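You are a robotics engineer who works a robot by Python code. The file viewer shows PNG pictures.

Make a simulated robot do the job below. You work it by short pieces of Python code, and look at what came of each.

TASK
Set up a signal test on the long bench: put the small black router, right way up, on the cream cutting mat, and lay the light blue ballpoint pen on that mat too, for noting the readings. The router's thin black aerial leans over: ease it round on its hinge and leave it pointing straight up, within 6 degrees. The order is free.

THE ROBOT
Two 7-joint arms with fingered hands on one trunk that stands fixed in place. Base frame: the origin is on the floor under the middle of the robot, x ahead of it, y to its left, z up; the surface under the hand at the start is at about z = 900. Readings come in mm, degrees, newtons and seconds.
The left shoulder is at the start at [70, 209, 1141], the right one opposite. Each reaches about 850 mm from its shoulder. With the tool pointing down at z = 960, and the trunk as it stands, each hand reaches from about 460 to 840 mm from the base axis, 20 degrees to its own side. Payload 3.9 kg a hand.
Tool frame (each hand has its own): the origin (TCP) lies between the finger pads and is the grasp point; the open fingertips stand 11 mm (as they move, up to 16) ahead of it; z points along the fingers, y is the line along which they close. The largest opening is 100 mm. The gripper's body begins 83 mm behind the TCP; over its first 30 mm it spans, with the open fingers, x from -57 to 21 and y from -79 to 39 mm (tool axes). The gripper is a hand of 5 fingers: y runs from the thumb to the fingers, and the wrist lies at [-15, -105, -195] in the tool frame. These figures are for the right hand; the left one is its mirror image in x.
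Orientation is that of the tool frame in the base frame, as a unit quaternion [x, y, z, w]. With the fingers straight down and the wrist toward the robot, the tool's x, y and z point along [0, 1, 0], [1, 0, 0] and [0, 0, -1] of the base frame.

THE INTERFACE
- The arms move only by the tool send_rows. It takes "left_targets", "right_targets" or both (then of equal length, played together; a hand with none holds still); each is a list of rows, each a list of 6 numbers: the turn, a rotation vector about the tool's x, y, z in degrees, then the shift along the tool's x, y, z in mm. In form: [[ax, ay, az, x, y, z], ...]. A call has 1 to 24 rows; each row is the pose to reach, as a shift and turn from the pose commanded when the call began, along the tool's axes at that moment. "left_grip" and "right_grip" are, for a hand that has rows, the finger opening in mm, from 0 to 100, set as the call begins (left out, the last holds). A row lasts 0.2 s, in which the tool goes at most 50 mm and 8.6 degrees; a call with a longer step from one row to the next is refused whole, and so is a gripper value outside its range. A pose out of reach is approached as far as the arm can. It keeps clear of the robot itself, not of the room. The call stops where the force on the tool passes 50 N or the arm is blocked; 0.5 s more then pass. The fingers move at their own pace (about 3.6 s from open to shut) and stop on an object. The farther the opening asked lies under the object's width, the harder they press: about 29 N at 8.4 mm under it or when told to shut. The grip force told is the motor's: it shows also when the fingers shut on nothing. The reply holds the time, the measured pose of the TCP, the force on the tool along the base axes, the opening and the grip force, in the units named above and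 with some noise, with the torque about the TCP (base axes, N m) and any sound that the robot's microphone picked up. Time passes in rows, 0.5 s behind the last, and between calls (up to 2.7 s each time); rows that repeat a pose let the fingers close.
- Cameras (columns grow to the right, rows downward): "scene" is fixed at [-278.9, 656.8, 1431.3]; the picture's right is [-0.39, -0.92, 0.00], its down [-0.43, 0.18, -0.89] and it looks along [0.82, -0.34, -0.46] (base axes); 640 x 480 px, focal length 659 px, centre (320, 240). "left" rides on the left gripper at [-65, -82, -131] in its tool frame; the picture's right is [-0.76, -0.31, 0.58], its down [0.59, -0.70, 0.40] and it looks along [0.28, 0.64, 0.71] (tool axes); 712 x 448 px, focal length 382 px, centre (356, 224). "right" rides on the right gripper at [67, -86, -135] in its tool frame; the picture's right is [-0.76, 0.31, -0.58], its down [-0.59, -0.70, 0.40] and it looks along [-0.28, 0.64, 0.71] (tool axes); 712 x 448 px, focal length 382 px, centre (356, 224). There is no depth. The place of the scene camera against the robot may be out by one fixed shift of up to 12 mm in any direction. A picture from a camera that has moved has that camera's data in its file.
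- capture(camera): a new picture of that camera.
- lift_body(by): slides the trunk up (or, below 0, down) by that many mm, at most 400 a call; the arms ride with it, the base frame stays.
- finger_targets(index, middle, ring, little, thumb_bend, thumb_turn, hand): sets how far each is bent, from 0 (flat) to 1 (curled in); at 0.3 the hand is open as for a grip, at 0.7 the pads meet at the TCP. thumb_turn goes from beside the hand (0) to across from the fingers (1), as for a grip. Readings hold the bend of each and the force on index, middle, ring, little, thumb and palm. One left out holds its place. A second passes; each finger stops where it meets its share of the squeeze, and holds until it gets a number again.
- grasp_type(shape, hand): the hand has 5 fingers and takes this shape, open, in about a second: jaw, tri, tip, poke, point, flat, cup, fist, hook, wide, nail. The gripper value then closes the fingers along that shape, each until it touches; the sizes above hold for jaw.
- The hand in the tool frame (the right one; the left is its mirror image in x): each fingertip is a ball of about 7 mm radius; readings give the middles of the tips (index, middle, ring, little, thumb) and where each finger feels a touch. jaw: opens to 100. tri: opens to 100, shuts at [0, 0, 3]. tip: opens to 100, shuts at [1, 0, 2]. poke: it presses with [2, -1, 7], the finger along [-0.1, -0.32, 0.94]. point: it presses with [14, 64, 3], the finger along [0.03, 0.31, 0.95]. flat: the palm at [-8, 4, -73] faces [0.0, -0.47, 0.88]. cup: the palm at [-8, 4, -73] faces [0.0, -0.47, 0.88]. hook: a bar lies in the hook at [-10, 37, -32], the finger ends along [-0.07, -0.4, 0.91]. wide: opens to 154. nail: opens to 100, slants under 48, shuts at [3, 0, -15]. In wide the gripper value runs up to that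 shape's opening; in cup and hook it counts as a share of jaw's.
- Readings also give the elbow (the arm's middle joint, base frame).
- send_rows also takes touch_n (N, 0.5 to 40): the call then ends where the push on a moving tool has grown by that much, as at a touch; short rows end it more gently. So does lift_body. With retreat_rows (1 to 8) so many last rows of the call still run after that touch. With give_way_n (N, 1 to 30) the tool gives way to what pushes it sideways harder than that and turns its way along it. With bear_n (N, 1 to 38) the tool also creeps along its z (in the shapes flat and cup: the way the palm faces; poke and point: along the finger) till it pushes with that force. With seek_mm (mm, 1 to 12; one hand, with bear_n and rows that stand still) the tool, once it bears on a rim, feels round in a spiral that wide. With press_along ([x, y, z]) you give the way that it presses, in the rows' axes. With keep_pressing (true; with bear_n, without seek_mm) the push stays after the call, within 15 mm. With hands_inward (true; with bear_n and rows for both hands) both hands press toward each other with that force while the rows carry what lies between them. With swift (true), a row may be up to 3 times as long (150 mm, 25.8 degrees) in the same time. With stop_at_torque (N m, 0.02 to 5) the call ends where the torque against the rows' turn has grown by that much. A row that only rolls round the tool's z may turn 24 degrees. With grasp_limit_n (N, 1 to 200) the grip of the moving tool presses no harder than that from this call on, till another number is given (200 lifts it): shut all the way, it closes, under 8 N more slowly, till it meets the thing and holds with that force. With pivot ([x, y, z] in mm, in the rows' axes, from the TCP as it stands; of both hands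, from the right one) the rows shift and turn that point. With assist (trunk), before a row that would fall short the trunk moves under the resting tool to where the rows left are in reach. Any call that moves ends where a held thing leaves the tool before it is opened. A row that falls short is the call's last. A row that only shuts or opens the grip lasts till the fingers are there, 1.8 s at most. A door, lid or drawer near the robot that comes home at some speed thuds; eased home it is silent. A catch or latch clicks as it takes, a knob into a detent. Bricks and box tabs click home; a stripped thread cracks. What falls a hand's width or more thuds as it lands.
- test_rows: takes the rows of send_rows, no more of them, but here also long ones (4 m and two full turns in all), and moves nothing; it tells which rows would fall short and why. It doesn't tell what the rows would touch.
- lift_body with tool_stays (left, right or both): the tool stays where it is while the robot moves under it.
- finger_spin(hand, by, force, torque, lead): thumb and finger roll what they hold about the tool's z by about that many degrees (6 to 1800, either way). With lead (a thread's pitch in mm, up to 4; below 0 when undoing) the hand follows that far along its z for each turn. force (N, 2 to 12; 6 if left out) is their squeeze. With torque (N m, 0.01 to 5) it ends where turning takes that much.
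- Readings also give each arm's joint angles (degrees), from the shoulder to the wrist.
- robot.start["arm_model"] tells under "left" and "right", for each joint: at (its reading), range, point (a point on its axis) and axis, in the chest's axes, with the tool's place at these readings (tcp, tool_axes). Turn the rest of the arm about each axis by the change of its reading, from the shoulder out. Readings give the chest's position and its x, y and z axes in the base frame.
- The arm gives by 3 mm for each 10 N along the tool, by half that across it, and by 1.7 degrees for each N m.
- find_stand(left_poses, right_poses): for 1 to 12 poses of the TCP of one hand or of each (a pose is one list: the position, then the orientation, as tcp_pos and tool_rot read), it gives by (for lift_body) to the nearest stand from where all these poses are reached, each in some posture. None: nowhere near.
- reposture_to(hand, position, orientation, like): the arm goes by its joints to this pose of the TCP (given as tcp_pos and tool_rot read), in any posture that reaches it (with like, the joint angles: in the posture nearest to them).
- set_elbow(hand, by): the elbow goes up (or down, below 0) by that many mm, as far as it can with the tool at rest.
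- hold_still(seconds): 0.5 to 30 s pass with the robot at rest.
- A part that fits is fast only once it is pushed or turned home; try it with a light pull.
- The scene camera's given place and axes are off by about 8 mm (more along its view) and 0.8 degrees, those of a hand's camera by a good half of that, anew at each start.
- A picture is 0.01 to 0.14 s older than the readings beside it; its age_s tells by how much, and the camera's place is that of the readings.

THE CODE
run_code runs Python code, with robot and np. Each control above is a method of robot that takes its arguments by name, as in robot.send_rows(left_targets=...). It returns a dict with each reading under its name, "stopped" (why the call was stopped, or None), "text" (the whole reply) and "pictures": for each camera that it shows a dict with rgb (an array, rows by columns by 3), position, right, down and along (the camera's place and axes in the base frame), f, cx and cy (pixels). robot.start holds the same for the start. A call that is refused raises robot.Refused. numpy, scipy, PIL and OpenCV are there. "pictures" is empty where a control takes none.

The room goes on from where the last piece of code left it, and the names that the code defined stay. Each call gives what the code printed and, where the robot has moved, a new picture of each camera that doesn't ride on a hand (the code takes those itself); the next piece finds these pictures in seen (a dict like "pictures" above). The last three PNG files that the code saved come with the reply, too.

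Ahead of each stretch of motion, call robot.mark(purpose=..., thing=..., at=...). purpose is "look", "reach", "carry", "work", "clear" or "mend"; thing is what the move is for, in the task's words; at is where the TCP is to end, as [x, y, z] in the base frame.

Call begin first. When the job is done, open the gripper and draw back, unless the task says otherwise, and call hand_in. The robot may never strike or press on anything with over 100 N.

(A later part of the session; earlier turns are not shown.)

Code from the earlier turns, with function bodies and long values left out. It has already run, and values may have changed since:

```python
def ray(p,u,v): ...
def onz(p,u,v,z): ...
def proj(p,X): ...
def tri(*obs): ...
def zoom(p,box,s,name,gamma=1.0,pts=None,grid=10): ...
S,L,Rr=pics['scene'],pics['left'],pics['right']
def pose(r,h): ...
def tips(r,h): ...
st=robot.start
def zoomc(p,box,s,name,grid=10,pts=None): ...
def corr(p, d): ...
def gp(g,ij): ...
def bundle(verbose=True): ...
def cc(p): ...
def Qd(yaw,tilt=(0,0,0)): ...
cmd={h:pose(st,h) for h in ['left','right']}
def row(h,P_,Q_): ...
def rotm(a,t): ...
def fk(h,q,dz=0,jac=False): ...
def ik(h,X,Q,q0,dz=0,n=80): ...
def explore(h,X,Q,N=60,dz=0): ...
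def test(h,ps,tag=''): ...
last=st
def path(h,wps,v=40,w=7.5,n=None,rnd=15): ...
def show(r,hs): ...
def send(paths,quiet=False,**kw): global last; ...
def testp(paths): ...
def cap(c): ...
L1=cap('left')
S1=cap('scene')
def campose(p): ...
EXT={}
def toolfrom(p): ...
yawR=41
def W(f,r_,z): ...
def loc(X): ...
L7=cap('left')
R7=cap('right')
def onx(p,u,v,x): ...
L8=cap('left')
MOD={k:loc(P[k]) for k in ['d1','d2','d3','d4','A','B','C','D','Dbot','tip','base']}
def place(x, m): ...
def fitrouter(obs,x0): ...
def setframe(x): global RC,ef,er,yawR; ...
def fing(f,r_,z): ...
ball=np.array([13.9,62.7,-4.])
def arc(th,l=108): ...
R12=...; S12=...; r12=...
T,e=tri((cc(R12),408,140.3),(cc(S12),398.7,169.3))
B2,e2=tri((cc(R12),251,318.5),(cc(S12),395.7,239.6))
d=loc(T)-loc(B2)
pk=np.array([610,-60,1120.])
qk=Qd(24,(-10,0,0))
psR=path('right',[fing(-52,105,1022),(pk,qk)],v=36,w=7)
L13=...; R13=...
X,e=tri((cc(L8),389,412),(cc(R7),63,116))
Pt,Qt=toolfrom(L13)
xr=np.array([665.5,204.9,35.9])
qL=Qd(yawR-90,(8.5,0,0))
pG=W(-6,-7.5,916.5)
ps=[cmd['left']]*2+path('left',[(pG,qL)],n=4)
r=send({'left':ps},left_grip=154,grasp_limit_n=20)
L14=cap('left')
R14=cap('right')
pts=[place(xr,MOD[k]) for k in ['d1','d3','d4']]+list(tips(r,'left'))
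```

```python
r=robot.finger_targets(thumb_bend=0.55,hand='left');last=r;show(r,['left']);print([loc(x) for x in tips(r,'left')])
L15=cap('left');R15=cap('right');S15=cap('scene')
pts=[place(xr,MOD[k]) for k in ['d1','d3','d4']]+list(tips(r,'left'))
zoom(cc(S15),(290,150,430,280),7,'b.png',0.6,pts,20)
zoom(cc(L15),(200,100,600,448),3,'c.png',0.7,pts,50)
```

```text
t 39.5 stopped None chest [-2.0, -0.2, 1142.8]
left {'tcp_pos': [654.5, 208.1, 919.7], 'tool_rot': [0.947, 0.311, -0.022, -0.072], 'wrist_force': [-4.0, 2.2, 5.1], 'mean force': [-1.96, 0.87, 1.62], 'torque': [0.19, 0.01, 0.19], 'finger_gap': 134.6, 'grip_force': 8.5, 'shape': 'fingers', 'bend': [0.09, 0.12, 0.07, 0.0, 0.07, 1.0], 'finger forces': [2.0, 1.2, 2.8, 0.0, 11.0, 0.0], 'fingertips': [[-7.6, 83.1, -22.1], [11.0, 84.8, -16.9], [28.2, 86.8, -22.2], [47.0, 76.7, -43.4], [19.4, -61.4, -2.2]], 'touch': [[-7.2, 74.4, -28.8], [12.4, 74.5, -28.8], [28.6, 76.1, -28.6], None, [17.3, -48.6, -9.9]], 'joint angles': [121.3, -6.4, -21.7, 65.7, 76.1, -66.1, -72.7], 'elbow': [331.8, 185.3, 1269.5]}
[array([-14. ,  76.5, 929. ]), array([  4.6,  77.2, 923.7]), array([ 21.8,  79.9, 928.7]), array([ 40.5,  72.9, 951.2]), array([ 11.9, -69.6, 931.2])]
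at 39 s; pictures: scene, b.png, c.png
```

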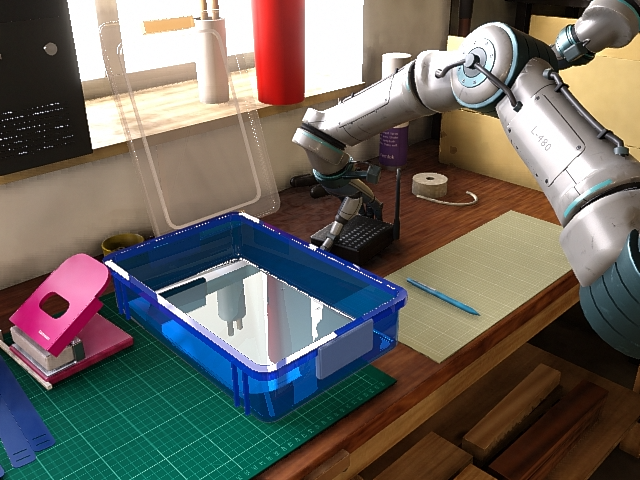

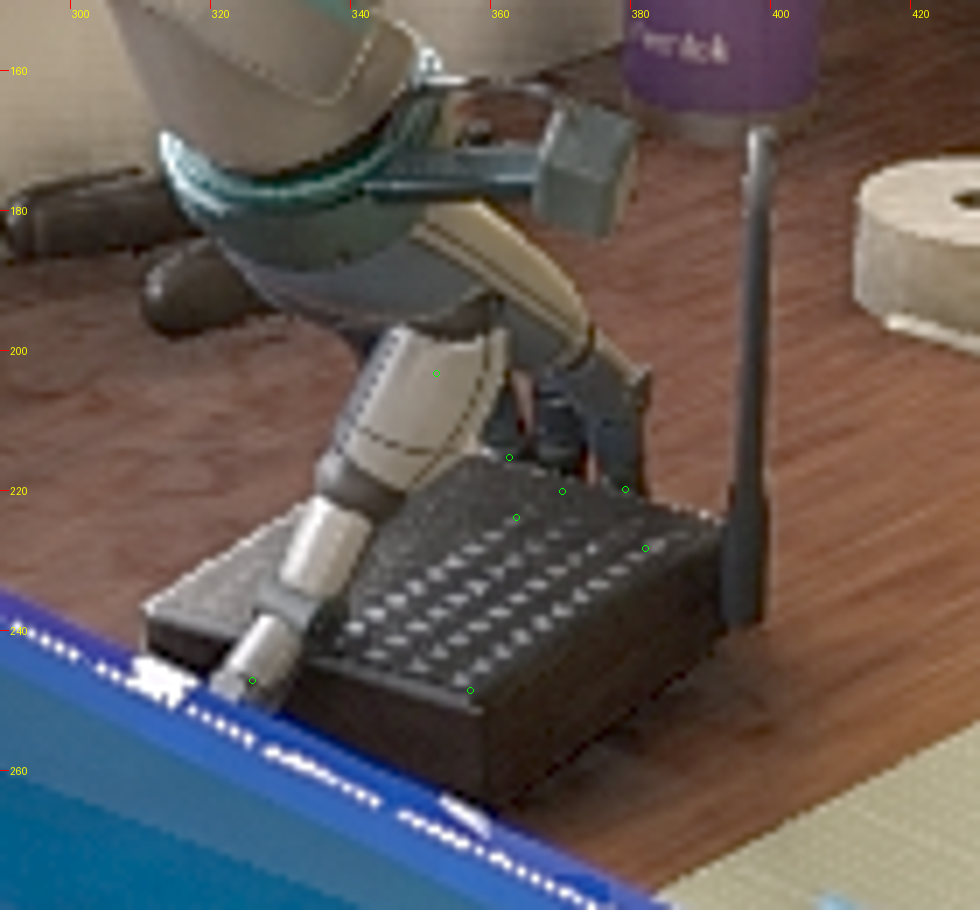

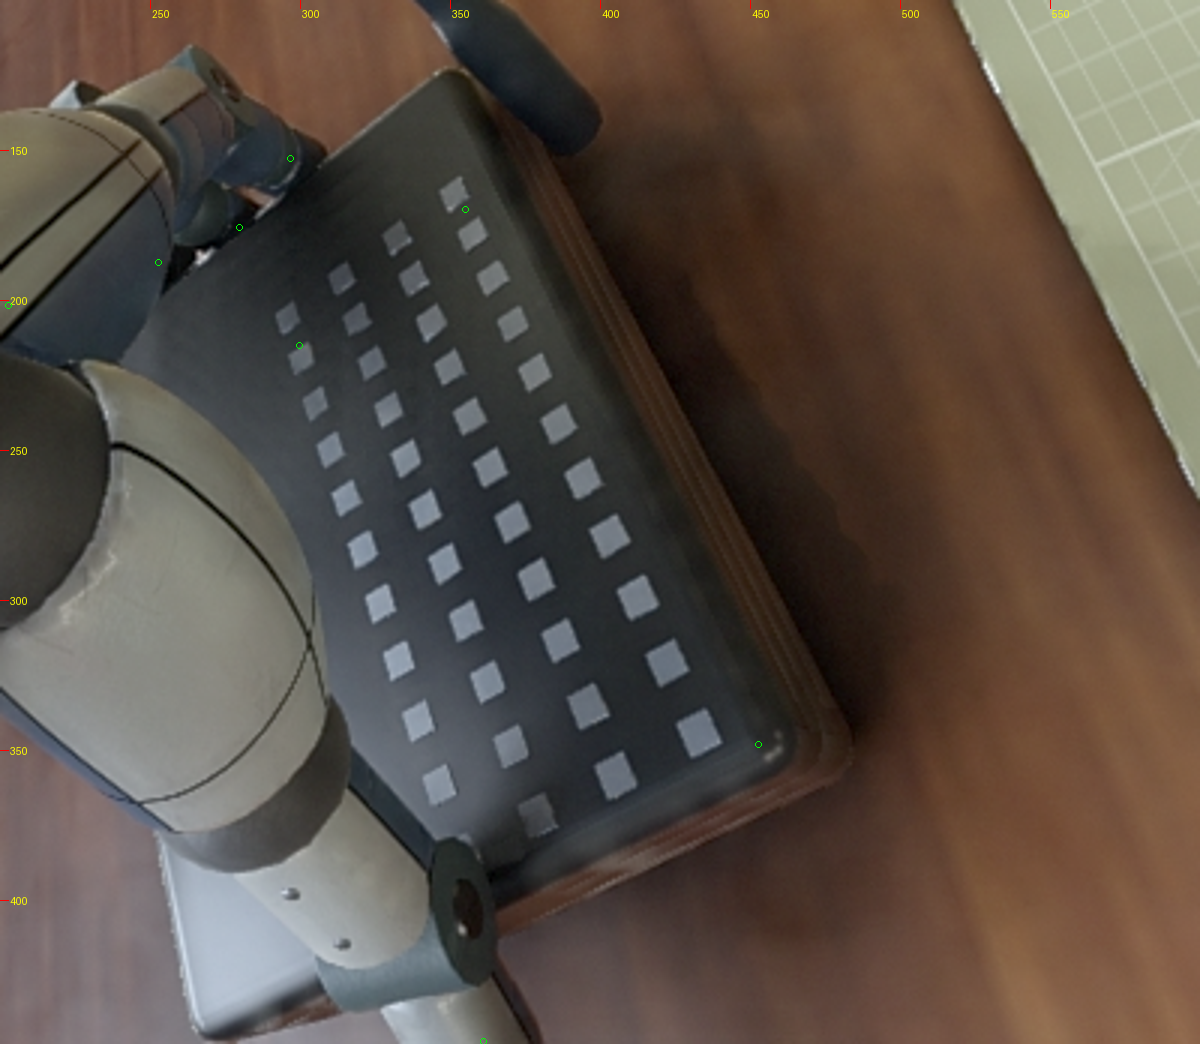

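```python
r=robot.finger_targets(thumb_bend=0.3,hand='left');last=r;show(r,['left']);print([loc(x) for x in tips(r,'left')])
L15=cap('left');R15=cap('right');S15=cap('scene')
pts=[place(xr,MOD[k]) for k in ['d1','d3','d4']]+list(tips(r,'left'))
zoom(cc(S15),(290,150,430,280),7,'b.png',0.6,pts,20)
zoom(cc(L15),(200,100,600,448),3,'c.png',0.7,pts,50)
```

```text
t 40.4 stopped None chest [-1.3, 0.5, 1143.0]
left {'tcp_pos': [655.4, 207.4, 917.6], 'tool_rot': [0.948, 0.31, -0.02, -0.069], 'wrist_force': [-2.1, 0.5, 3.4], 'mean force': [-1.81, 0.3, 3.66], 'torque': [-0.03, -0.13, 0.06], 'finger_gap': 135.3, 'grip_force': 3.6, 'shape': 'fingers', 'bend': [0.09, 0.13, 0.08, 0.0, 0.19, 1.0], 'finger forces': [1.1, 0.5, 2.0, 0.0, 3.6, 0.0], 'fingertips': [[-6.0, 83.8, -21.2], [10.3, 84.1, -15.2], [27.8, 86.0, -21.0], [47.0, 76.7, -43.4], [20.8, -62.7, -0.6]], 'touch': [[-7.3, 72.4, -28.9], [11.9, 72.2, -29.2], [28.8, 75.2, -29.4], None, [17.8, -49.2, -11.2]], 'joint angles': [121.3, -6.2, -21.5, 65.7, 76.3, -66.0, -73.1], 'elbow': [328.9, 188.4, 1264.1]}
[array([-12.3,  78.1, 926.5]), array([  4. ,  77.4, 920.6]), array([ 21.5,  80. , 926.2]), array([ 40.6,  73.9, 949.8]), array([ 13.7, -70. , 927.3])]
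at 40 s; pictures: scene, b.png, c.png
```

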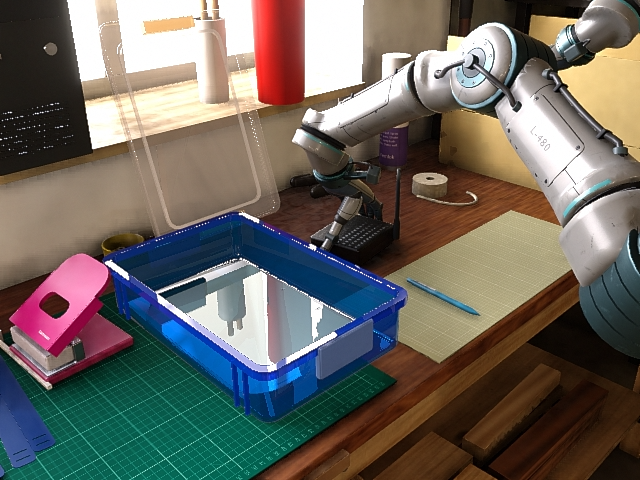

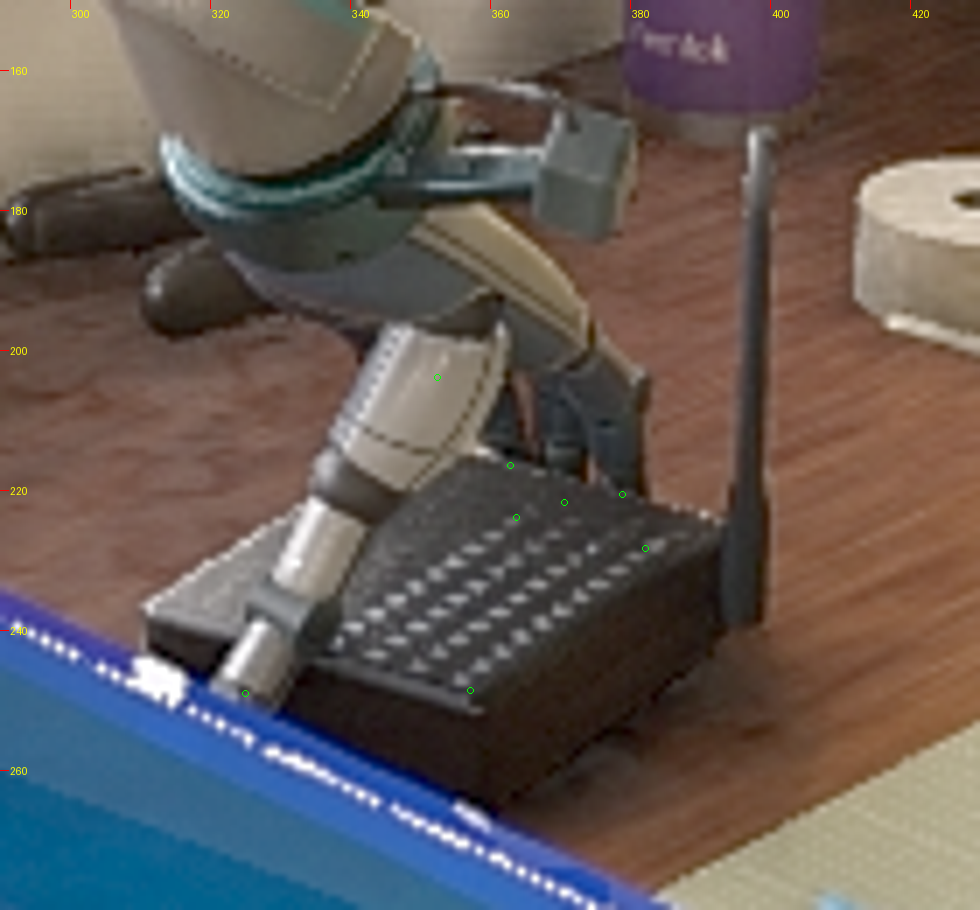

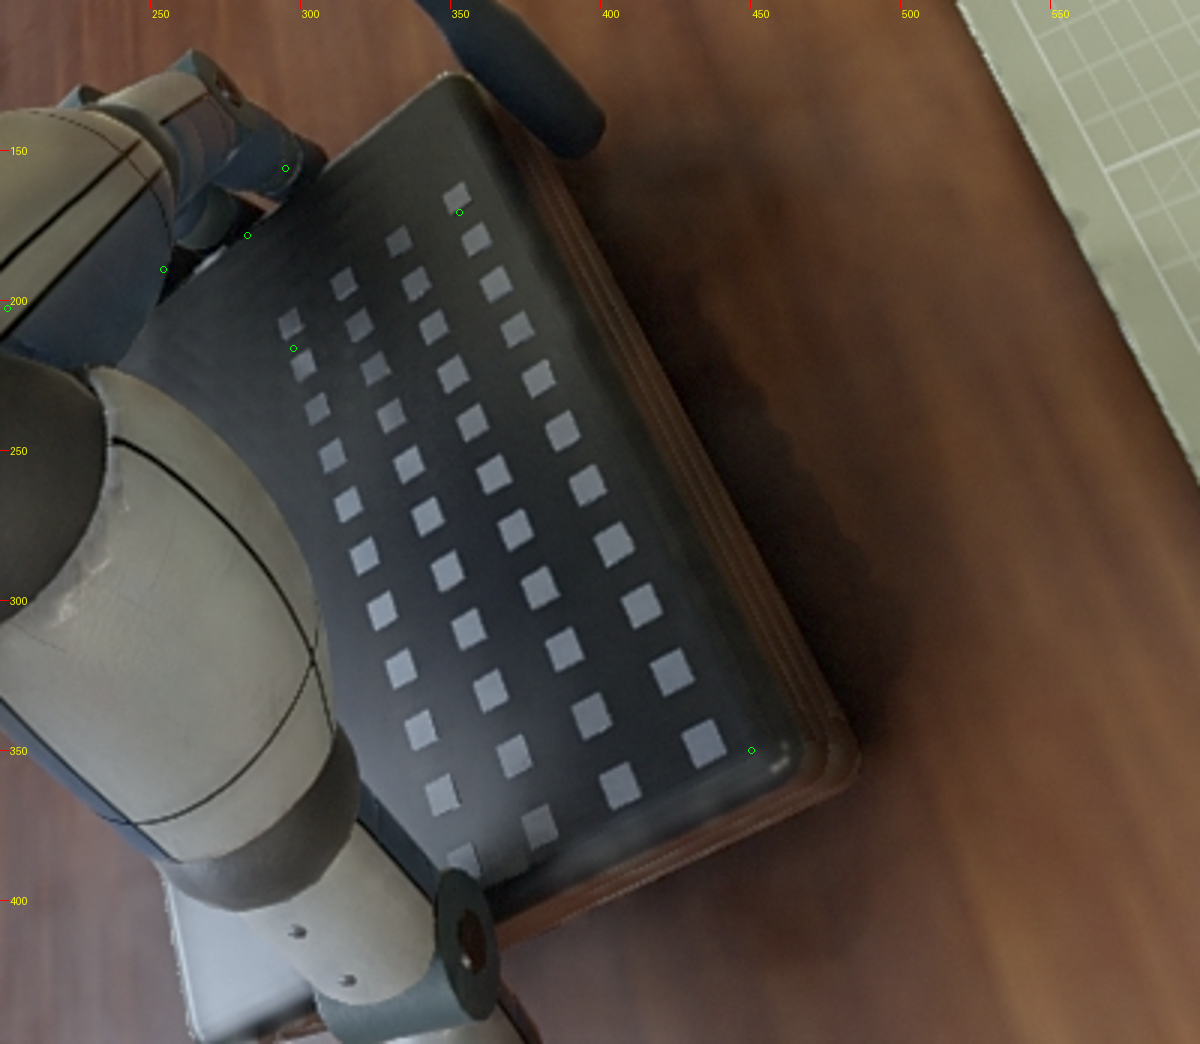

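```python
xr=fitrouter([(L15,'d1',434.7,348),(L15,'d3',352.3,166),(L15,'d4',296.7,208)],xr);setframe(xr)
pL=np.array([540,400,1075.]);qLk=Qd(-54,(0,0,0))
def fakecam(h,Pp,Qq):
    M=(Qq*EXT[h][1]).as_matrix();return dict(position=Pp+Qq.apply(EXT[h][0]),right=M[:,0],down=M[:,1],along=M[:,2],f=381.7,cx=356,cy=224,cam=h)
for pL_,y,t in [([540,400,1075.],-54,0),([540,400,1075.],-45,-10),([500,380,1060.],-54,-10),([560,420,1060.],-54,-10)]:
    fc=cc(fakecam('left',np.array(pL_),Qd(y,(t,0,0))))
    print(pL_,y,t,[proj(fc,X) for X in [W(0,0,930),W(-60,48,1044),[520,20,930],[480,-45,1046]]])
    test('left',[(cmd['left'][0]+[0,0,80],qL),(pL_,Qd(y,(t,0,0)))])
for tx in [0,-3]:
    qg=Qd(yawR,(tx,-14,0))
    qq=last['right_joint angles']
    for X in [W(0,-40,1080),W(0,-5,920)]:
        qq,e,pts=ik('right',X,qg,qq);print(tx,X,np.round(qq),round(e,1),pts[3],pts[5])
```

```text
[669.61, 201.14, 32.4] [ 0.4  0.4 -0.2 -0.4 -0.7 -0.3]
[540, 400, 1075.0] -54 0 [array([374. , 151.2]), array([344.7,  17.2]), array([520.2, -17.1]), array([ 537.1, -207.6])]
 every row is in reach
[540, 400, 1075.0] -45 -10 [array([427.8, 165.7]), array([413.9,  30.7]), array([610.8,   6.6]), array([ 650.7, -191.6])]
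 every row is in reach
[500, 380, 1060.0] -54 -10 [array([362.1, 195.9]), array([332.8,  74.5]), array([504.6,  44.7]), array([ 506.5, -112.5])]
 every row is in reach
[560, 420, 1060.0] -54 -10 [array([411.7, 158.5]), array([387.4,  24.7]), array([564.2,  -2.8]), array([ 577.7, -179.3])]
 every row is in reach
0 [ 648.2  234.9 1080. ] [ 114.  -23.   69.   35.   79.   69. -172.] 20.2 [ 307.   -70.8 1234.3] [ 521.2  189.7 1260.7]
0 [666.9 205.4 920. ] [  92.  -23.   75.   29.   59.   62. -172.] 3.3 [ 324.1  -69.8 1140.6] [ 557.2  173.5 1111.6]
-3 [ 648.2  234.9 1080. ] [ 113.  -23.   70.   35.   76.   68. -172.] 12.0 [ 308.   -70.5 1231.2] [ 521.7  190.1 1259.7]
-3 [666.9 205.4 920. ] [  97.  -22.   62.   34.   72.   56. -164.] 0.1 [ 327.1  -76.5 1157.9] [ 552.4  170.6 1107.1]
at 40 s; pictures: scene
```

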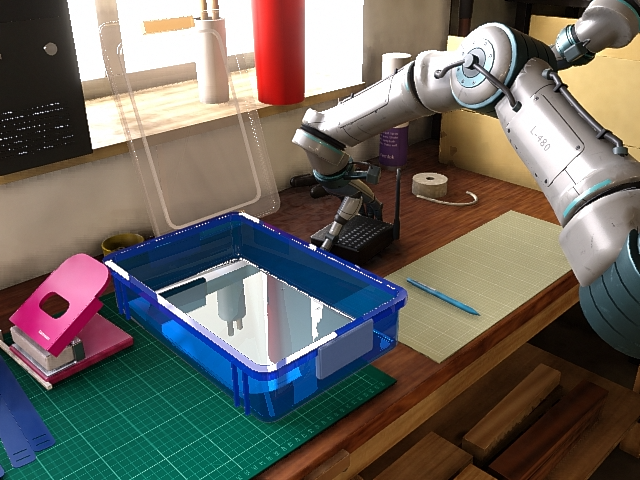

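```python
Pt,Qt=toolfrom(L15);X,e=tri((cc(L15),357.5,414),(cc(S15),335.5,237));print('IP before',Qt.inv().apply(X-Pt),e)
r=robot.finger_targets(thumb_bend=0.2,thumb_turn=0.97,hand='left');last=r;show(r,['left']);print([loc(x) for x in tips(r,'left')])
L16=cap('left');S16=cap('scene')
pts=[place(xr,MOD[k]) for k in ['d1','d3','d4']]+list(tips(r,'left'))
zoom(cc(S16),(290,150,430,280),7,'b.png',0.6,pts,20)
zoom(cc(L16),(200,100,600,448),3,'c.png',0.7,pts,50)
```

```text
IP before [  5.7 -55.8 -24.6] [1.3901873479483582, 1.3901873479483495]
t 41.7 stopped None chest [-0.9, 0.5, 1143.0]
left {'tcp_pos': [655.8, 208.7, 918.5], 'tool_rot': [0.949, 0.308, -0.022, -0.067], 'wrist_force': [0.3, -0.8, 3.6], 'mean force': [-0.27, -0.91, 2.64], 'torque': [-0.08, -0.13, 0.0], 'finger_gap': 139.0, 'grip_force': 1.3, 'shape': 'fingers', 'bend': [0.09, 0.13, 0.08, 0.0, 0.2, 0.99], 'finger forces': [0.8, 0.2, 1.9, 0.0, 0.0, 0.0], 'fingertips': [[-6.0, 83.8, -21.2], [10.3, 84.1, -15.2], [27.8, 86.0, -21.0], [47.0, 76.7, -43.4], [-4.6, -68.2, 0.4]], 'touch': [[-7.5, 70.2, -29.2], None, [29.2, 75.0, -29.2], None, None], 'joint angles': [121.2, -6.0, -21.4, 65.5, 76.4, -66.1, -73.3], 'elbow': [328.9, 188.4, 1264.1]}
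[array([ -8.2,  72.4, 927.7]), array([  8. ,  70.8, 921.7]), array([ 25.6,  72.4, 927.2]), array([ 44.4,  65.2, 950.7]), array([-16.4, -80.9, 927.7])]
at 42 s; pictures: scene, b.png, c.png
```

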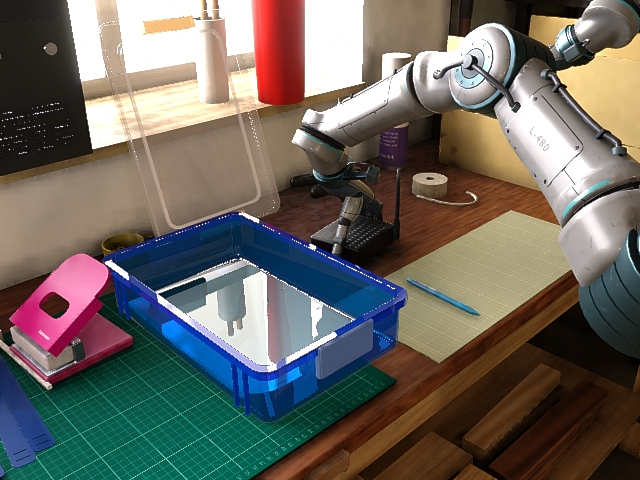

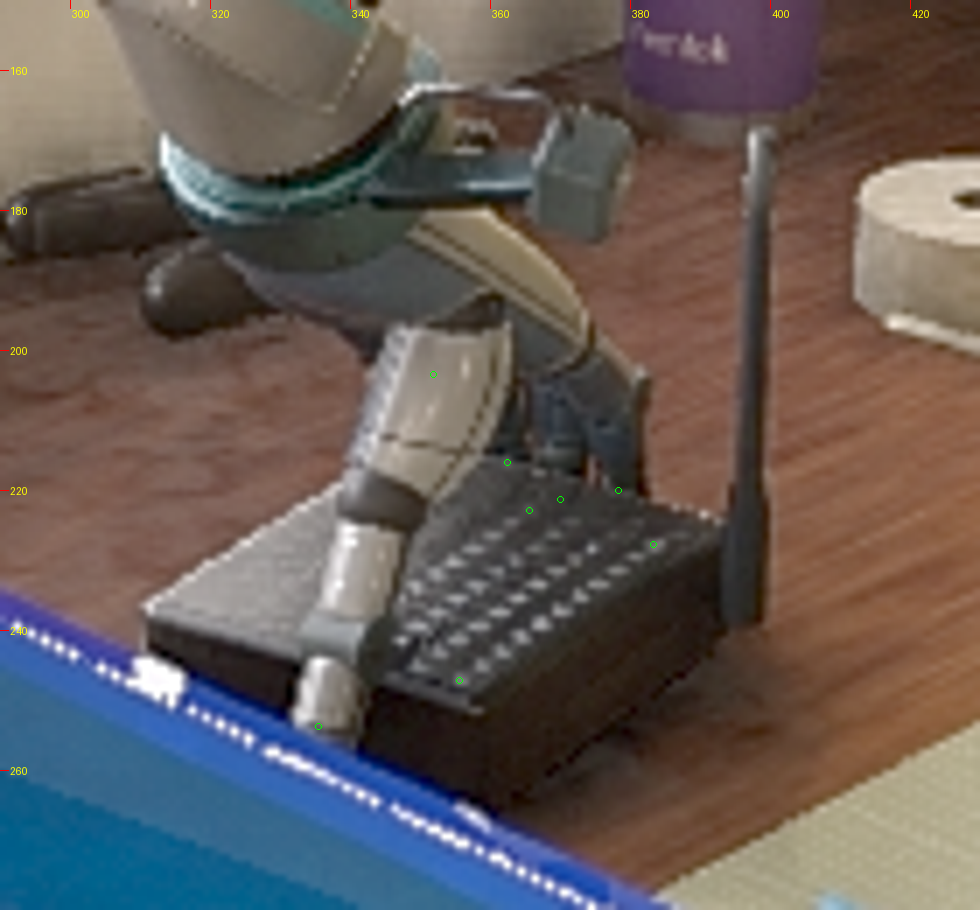

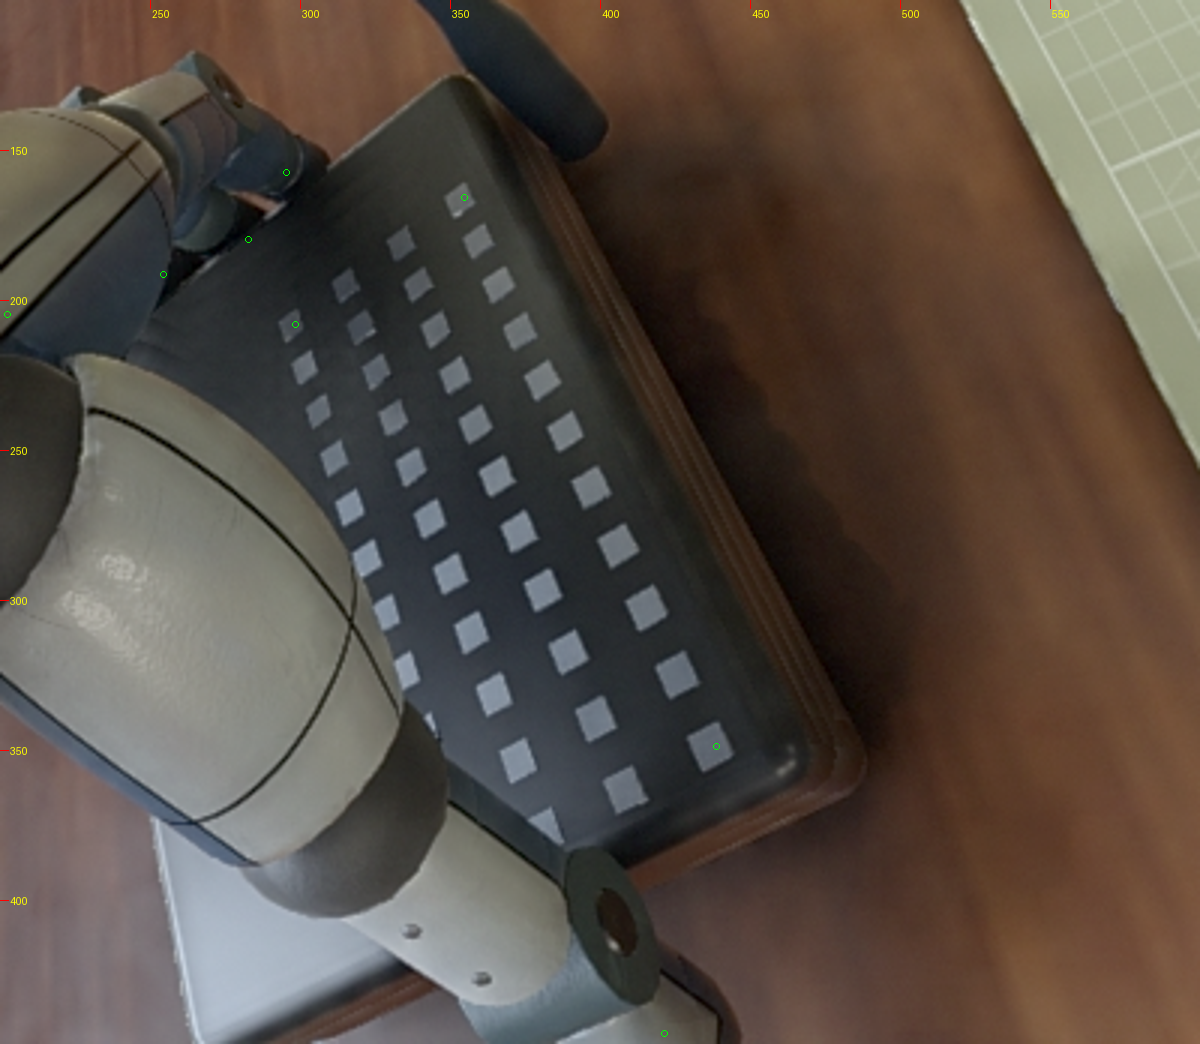

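```python
r=robot.finger_targets(thumb_bend=0.47,thumb_turn=0.98,hand='left');last=r;show(r,['left']);print([loc(x) for x in tips(r,'left')])
L17=cap('left');S17=cap('scene');r17=r
pts=[place(xr,MOD[k]) for k in ['d1','d3','d4']]+list(tips(r,'left'))
zoom(cc(S17),(290,150,430,280),7,'b.png',0.6,pts,20)
zoom(cc(L17),(200,100,600,448),3,'c.png',0.7,pts,50)
```

```text
t 42.7 stopped None chest [-1.1, 0.7, 1143.0]
left {'tcp_pos': [656.4, 208.6, 918.5], 'tool_rot': [0.949, 0.307, -0.022, -0.07], 'wrist_force': [0.8, 0.0, 4.9], 'mean force': [-0.35, -0.59, 3.76], 'torque': [0.0, 0.02, -0.11], 'finger_gap': 135.8, 'grip_force': 4.5, 'shape': 'fingers', 'bend': [0.09, 0.13, 0.08, 0.0, 0.2, 1.0], 'finger forces': [1.3, 0.4, 1.9, 0.0, 4.4, 0.0], 'fingertips': [[-6.0, 83.8, -21.2], [10.3, 84.1, -15.2], [27.8, 86.0, -21.0], [47.0, 76.7, -43.4], [-2.9, -64.9, 1.9]], 'touch': [[-7.0, 72.0, -29.0], [11.9, 72.9, -29.8], [29.0, 75.7, -29.5], None, [-3.3, -50.0, -9.4]], 'joint angles': [121.2, -6.1, -21.6, 65.3, 76.1, -66.4, -72.9], 'elbow': [328.9, 188.4, 1264.1]}
[array([ -8. ,  72.8, 927.2]), array([  8.3,  71.3, 921.2]), array([ 25.9,  72.9, 926.7]), array([ 44.7,  65.9, 950.3]), array([-13.9, -77.6, 926.1])]
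at 43 s; pictures: scene, b.png, c.png
```

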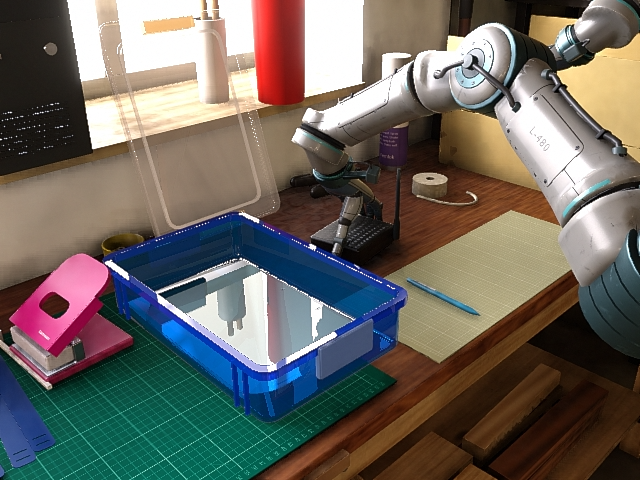

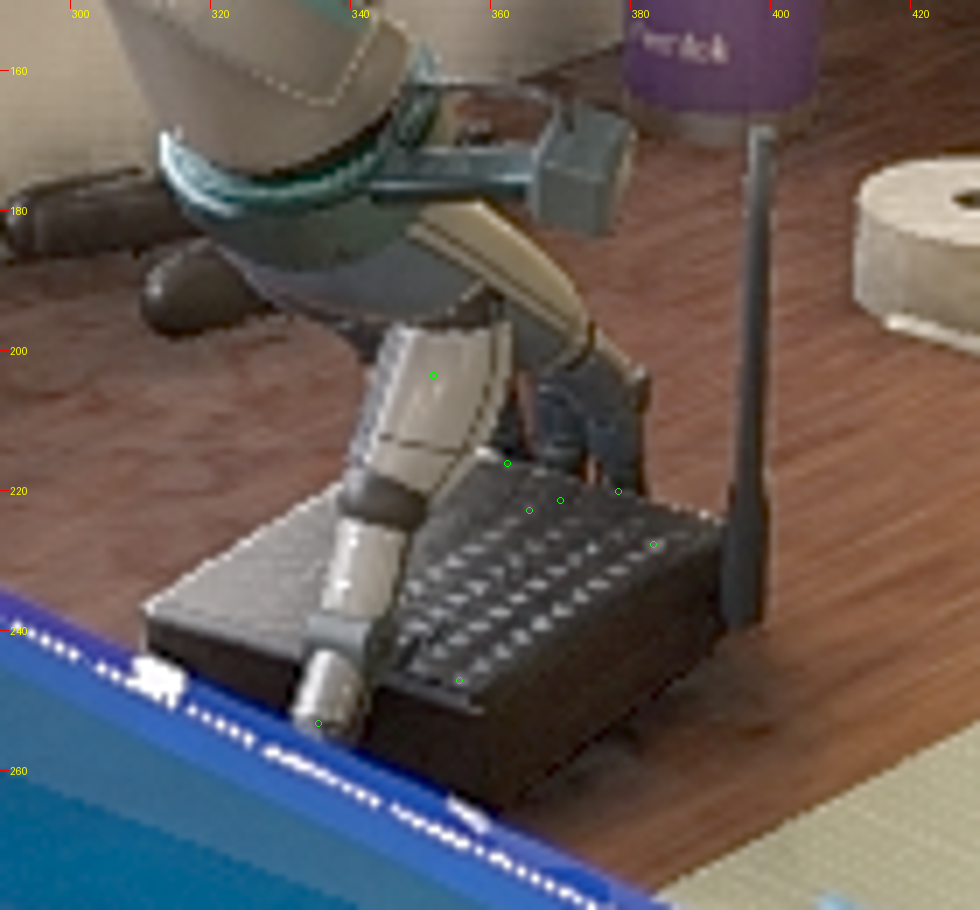

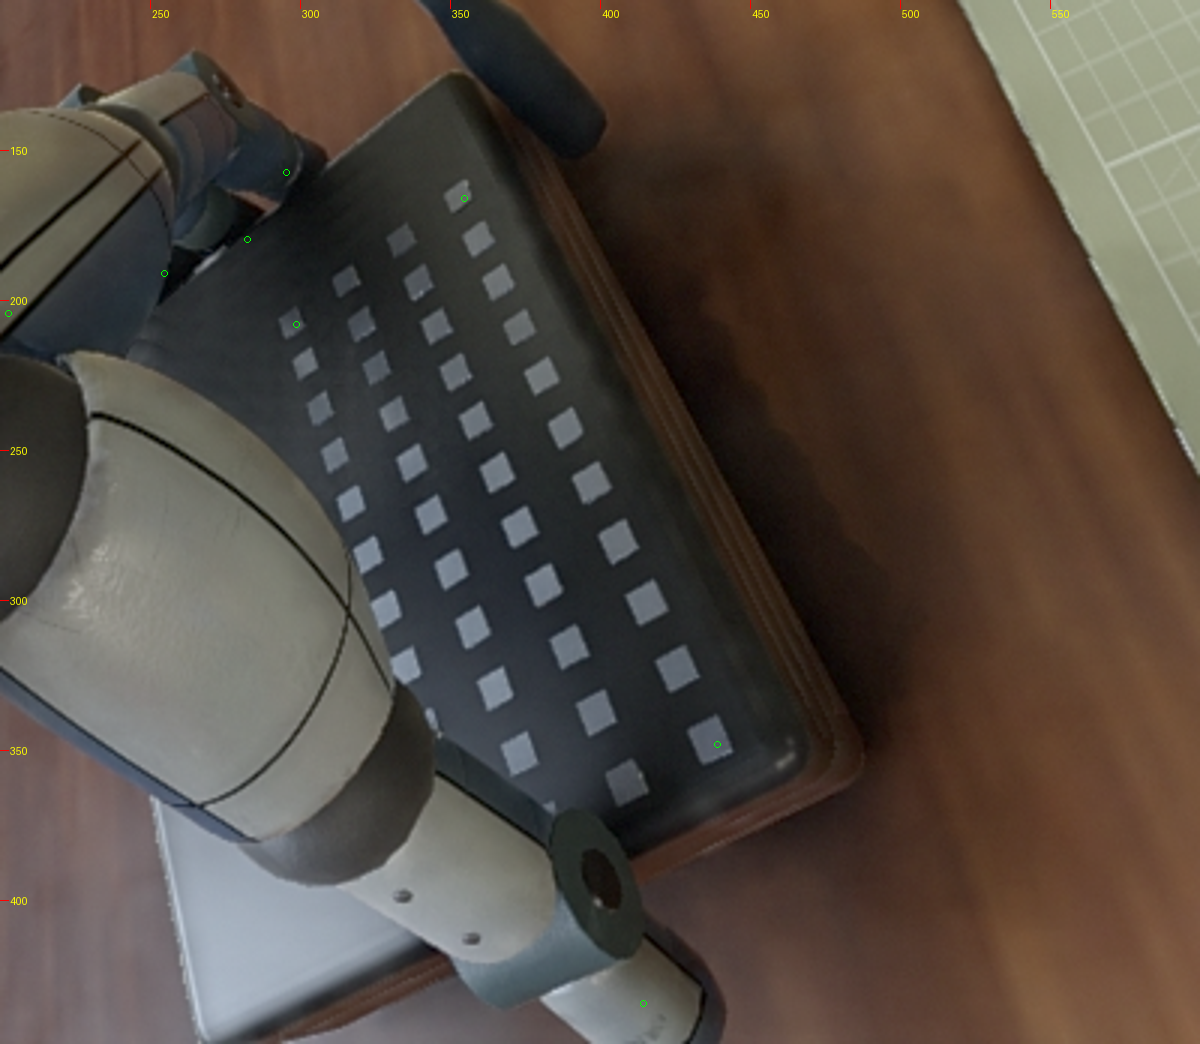

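```python
for tx in [0,4,8]:
  for y1,xy in [(21.4,(520,20)),(5,(520,20)),(21.4,(535,-15))]:
    qg=Qd(yawR,(tx,0,0));qe=Qd(y1,(tx,0,0))
    test('left',[(cmd['left'][0]+[0,0,38],qL),(W(0,0,958),qg),(W(0,0,922),qg),(W(0,0,942),qg),([*xy,944],qe),([*xy,924],qe),([*xy,970],qe),([xy[0]+10,xy[1]+200,1010],Qd(-25))],f'{tx} {y1} {xy}')
qq=last['left_joint angles']
for y in np.linspace(-54,32.4,9):
    qq,e,pts=ik('left',W(0,0,958),Qd(y,(4,0,0)),qq);print(y,np.round(qq),round(e,1),pts[3],pts[5])
for s in np.linspace(0,1,5):
    qq,e,pts=ik('left',W(0,0,942)*(1-s)+s*np.array([520,20,942]),Qd(32.4-11*s,(4,0,0)),qq);print(y,np.round(qq),round(e,1),pts[3],pts[5])
```

```text
0 21.4 (520, 20) every row is in reach
0 5 (520, 20) every row is in reach
0 21.4 (535, -15) every row is in reach
4 21.4 (520, 20) every row is in reach
4 5 (520, 20) every row is in reach
4 21.4 (535, -15) every row is in reach
8 21.4 (520, 20) every row is in reach
8 5 (520, 20) every row is in reach
8 21.4 (535, -15) every row is in reach
-54.0 [124.  -4. -20.  63.  77. -69. -71.] 0.0 [ 324.   197.6 1280. ] [ 628.   283.9 1159.8]
-43.2 [127.  -8. -22.  70.  79. -62. -67.] 0.0 [ 316.1  181.4 1291.5] [ 613.3  274.6 1159.8]
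-32.4 [129. -11. -23.  75.  80. -55. -62.] 0.0 [ 308.7  163.3 1298.8] [ 600.5  262.8 1159.7]
-21.599999999999994 [130. -16. -25.  79.  81. -49. -55.] 0.1 [ 302.   143.  1301.7] [ 590.1  248.7 1159.7]
-10.799999999999997 [131. -20. -27.  81.  81. -44. -45.] 0.1 [ 295.9  121.  1299.8] [ 582.6  233.  1159.7]
0.0 [131. -23. -26.  83.  74. -39. -31.] 0.0 [ 290.2  108.4 1300.3] [ 578.2  216.2 1159.8]
10.800000000000011 [133. -23. -23.  83.  58. -33. -10.] 0.0 [ 285.9  106.8 1305.2] [ 577.1  198.8 1159.8]
21.60000000000001 [134. -23. -20.  82.  39. -32.  15.] 0.1 [ 284.2  105.6 1306.7] [ 579.1  181.6 1159.8]
32.4 [133. -23. -18.  80.  23. -35.  41.] 0.0 [ 285.   104.7 1305. ] [ 584.4  164.9 1159.8]
32.4 [132. -23. -18.  80.  22. -33.  41.] 0.0 [ 289.9  104.7 1298.5] [ 584.5  164.9 1143.8]
32.4 [140. -23.  -6.  91.   5. -28.  53.] 0.0 [ 262.7   99.2 1327.7] [ 545.4  123.7 1143.8]
32.4 [147. -23.   4.  98.  -9. -26.  67.] 0.2 [ 237.4   94.5 1348.2] [ 506.6   82.9 1143.8]
32.4 [153. -23.  13. 104. -21. -27.  80.] 0.1 [ 214.5   90.  1362.4] [ 467.9   41.7 1143.8]
32.4 [158. -23.  22. 108. -29. -30.  92.] 0.1 [ 194.8   85.8 1371.9] [ 429.4    0.7 1143.8]
at 43 s; pictures: scene
```

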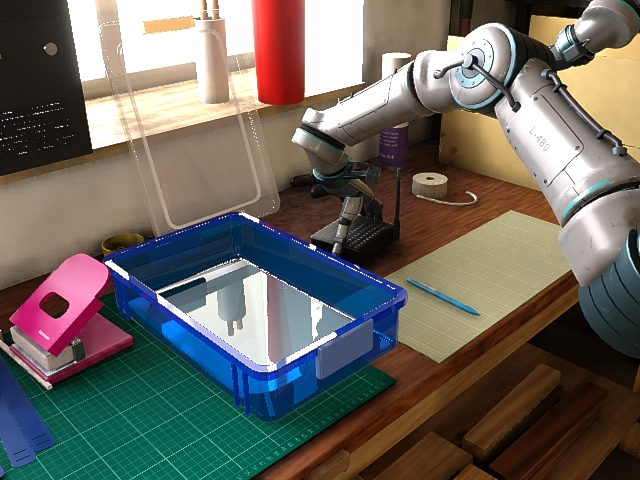

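```python
def intool(p,Pq):
    p=cc(p);Pt,Qt=Pq;q=dict(p);q['position']=Qt.inv().apply(p['position']-Pt)
    for k in ['right','down','along']: q[k]=Qt.inv().apply(p[k])
    return q
a,b_,c_,d_=intool(S,pose(st,'left')),intool(S1,toolfrom(L1)),intool(S17,toolfrom(L17)),intool(R7,toolfrom(L7))
cam=tri((a,379,77),(b_,226,318),(c_,373,174));root=tri((a,325,102),(b_,160,329),(c_,343,177),(d_,62,6));print(cam,root)
for tx,ty,rs in [(4,0,0)]:
    qg=Qd(yawR,(tx,ty,0));pg=W(0,rs,922)
    A=[qg.inv().apply(W(-60,48.5,z)-pg) for z in np.linspace(912,1044,12)];print(A[0],A[-1])
zoom(a,(200,0,420,240),5,'a.png',0.7,A+[cam[0],root[0]],20)
zoom(b_,(40,230,270,440),5,'b.png',0.7,A+[cam[0],root[0]],20)
zoom(c_,(280,100,430,270),7,'c.png',0.7,A+[cam[0],root[0]],20)
```

```text
(array([ -69.9,  -97.8, -152.5]), [1.62715159697516, 1.0976935759168602, 1.0415315134251304]) (array([ -15.7,  -63.9, -125.1]), [8.396566168013354, 5.881586449901754, 12.499883304355976, 17.461981419569263])
[-48.5 -59.2  14.2] [ -48.5  -68.4 -117.5]
at 43 s; pictures: a.png, b.png, c.png
```

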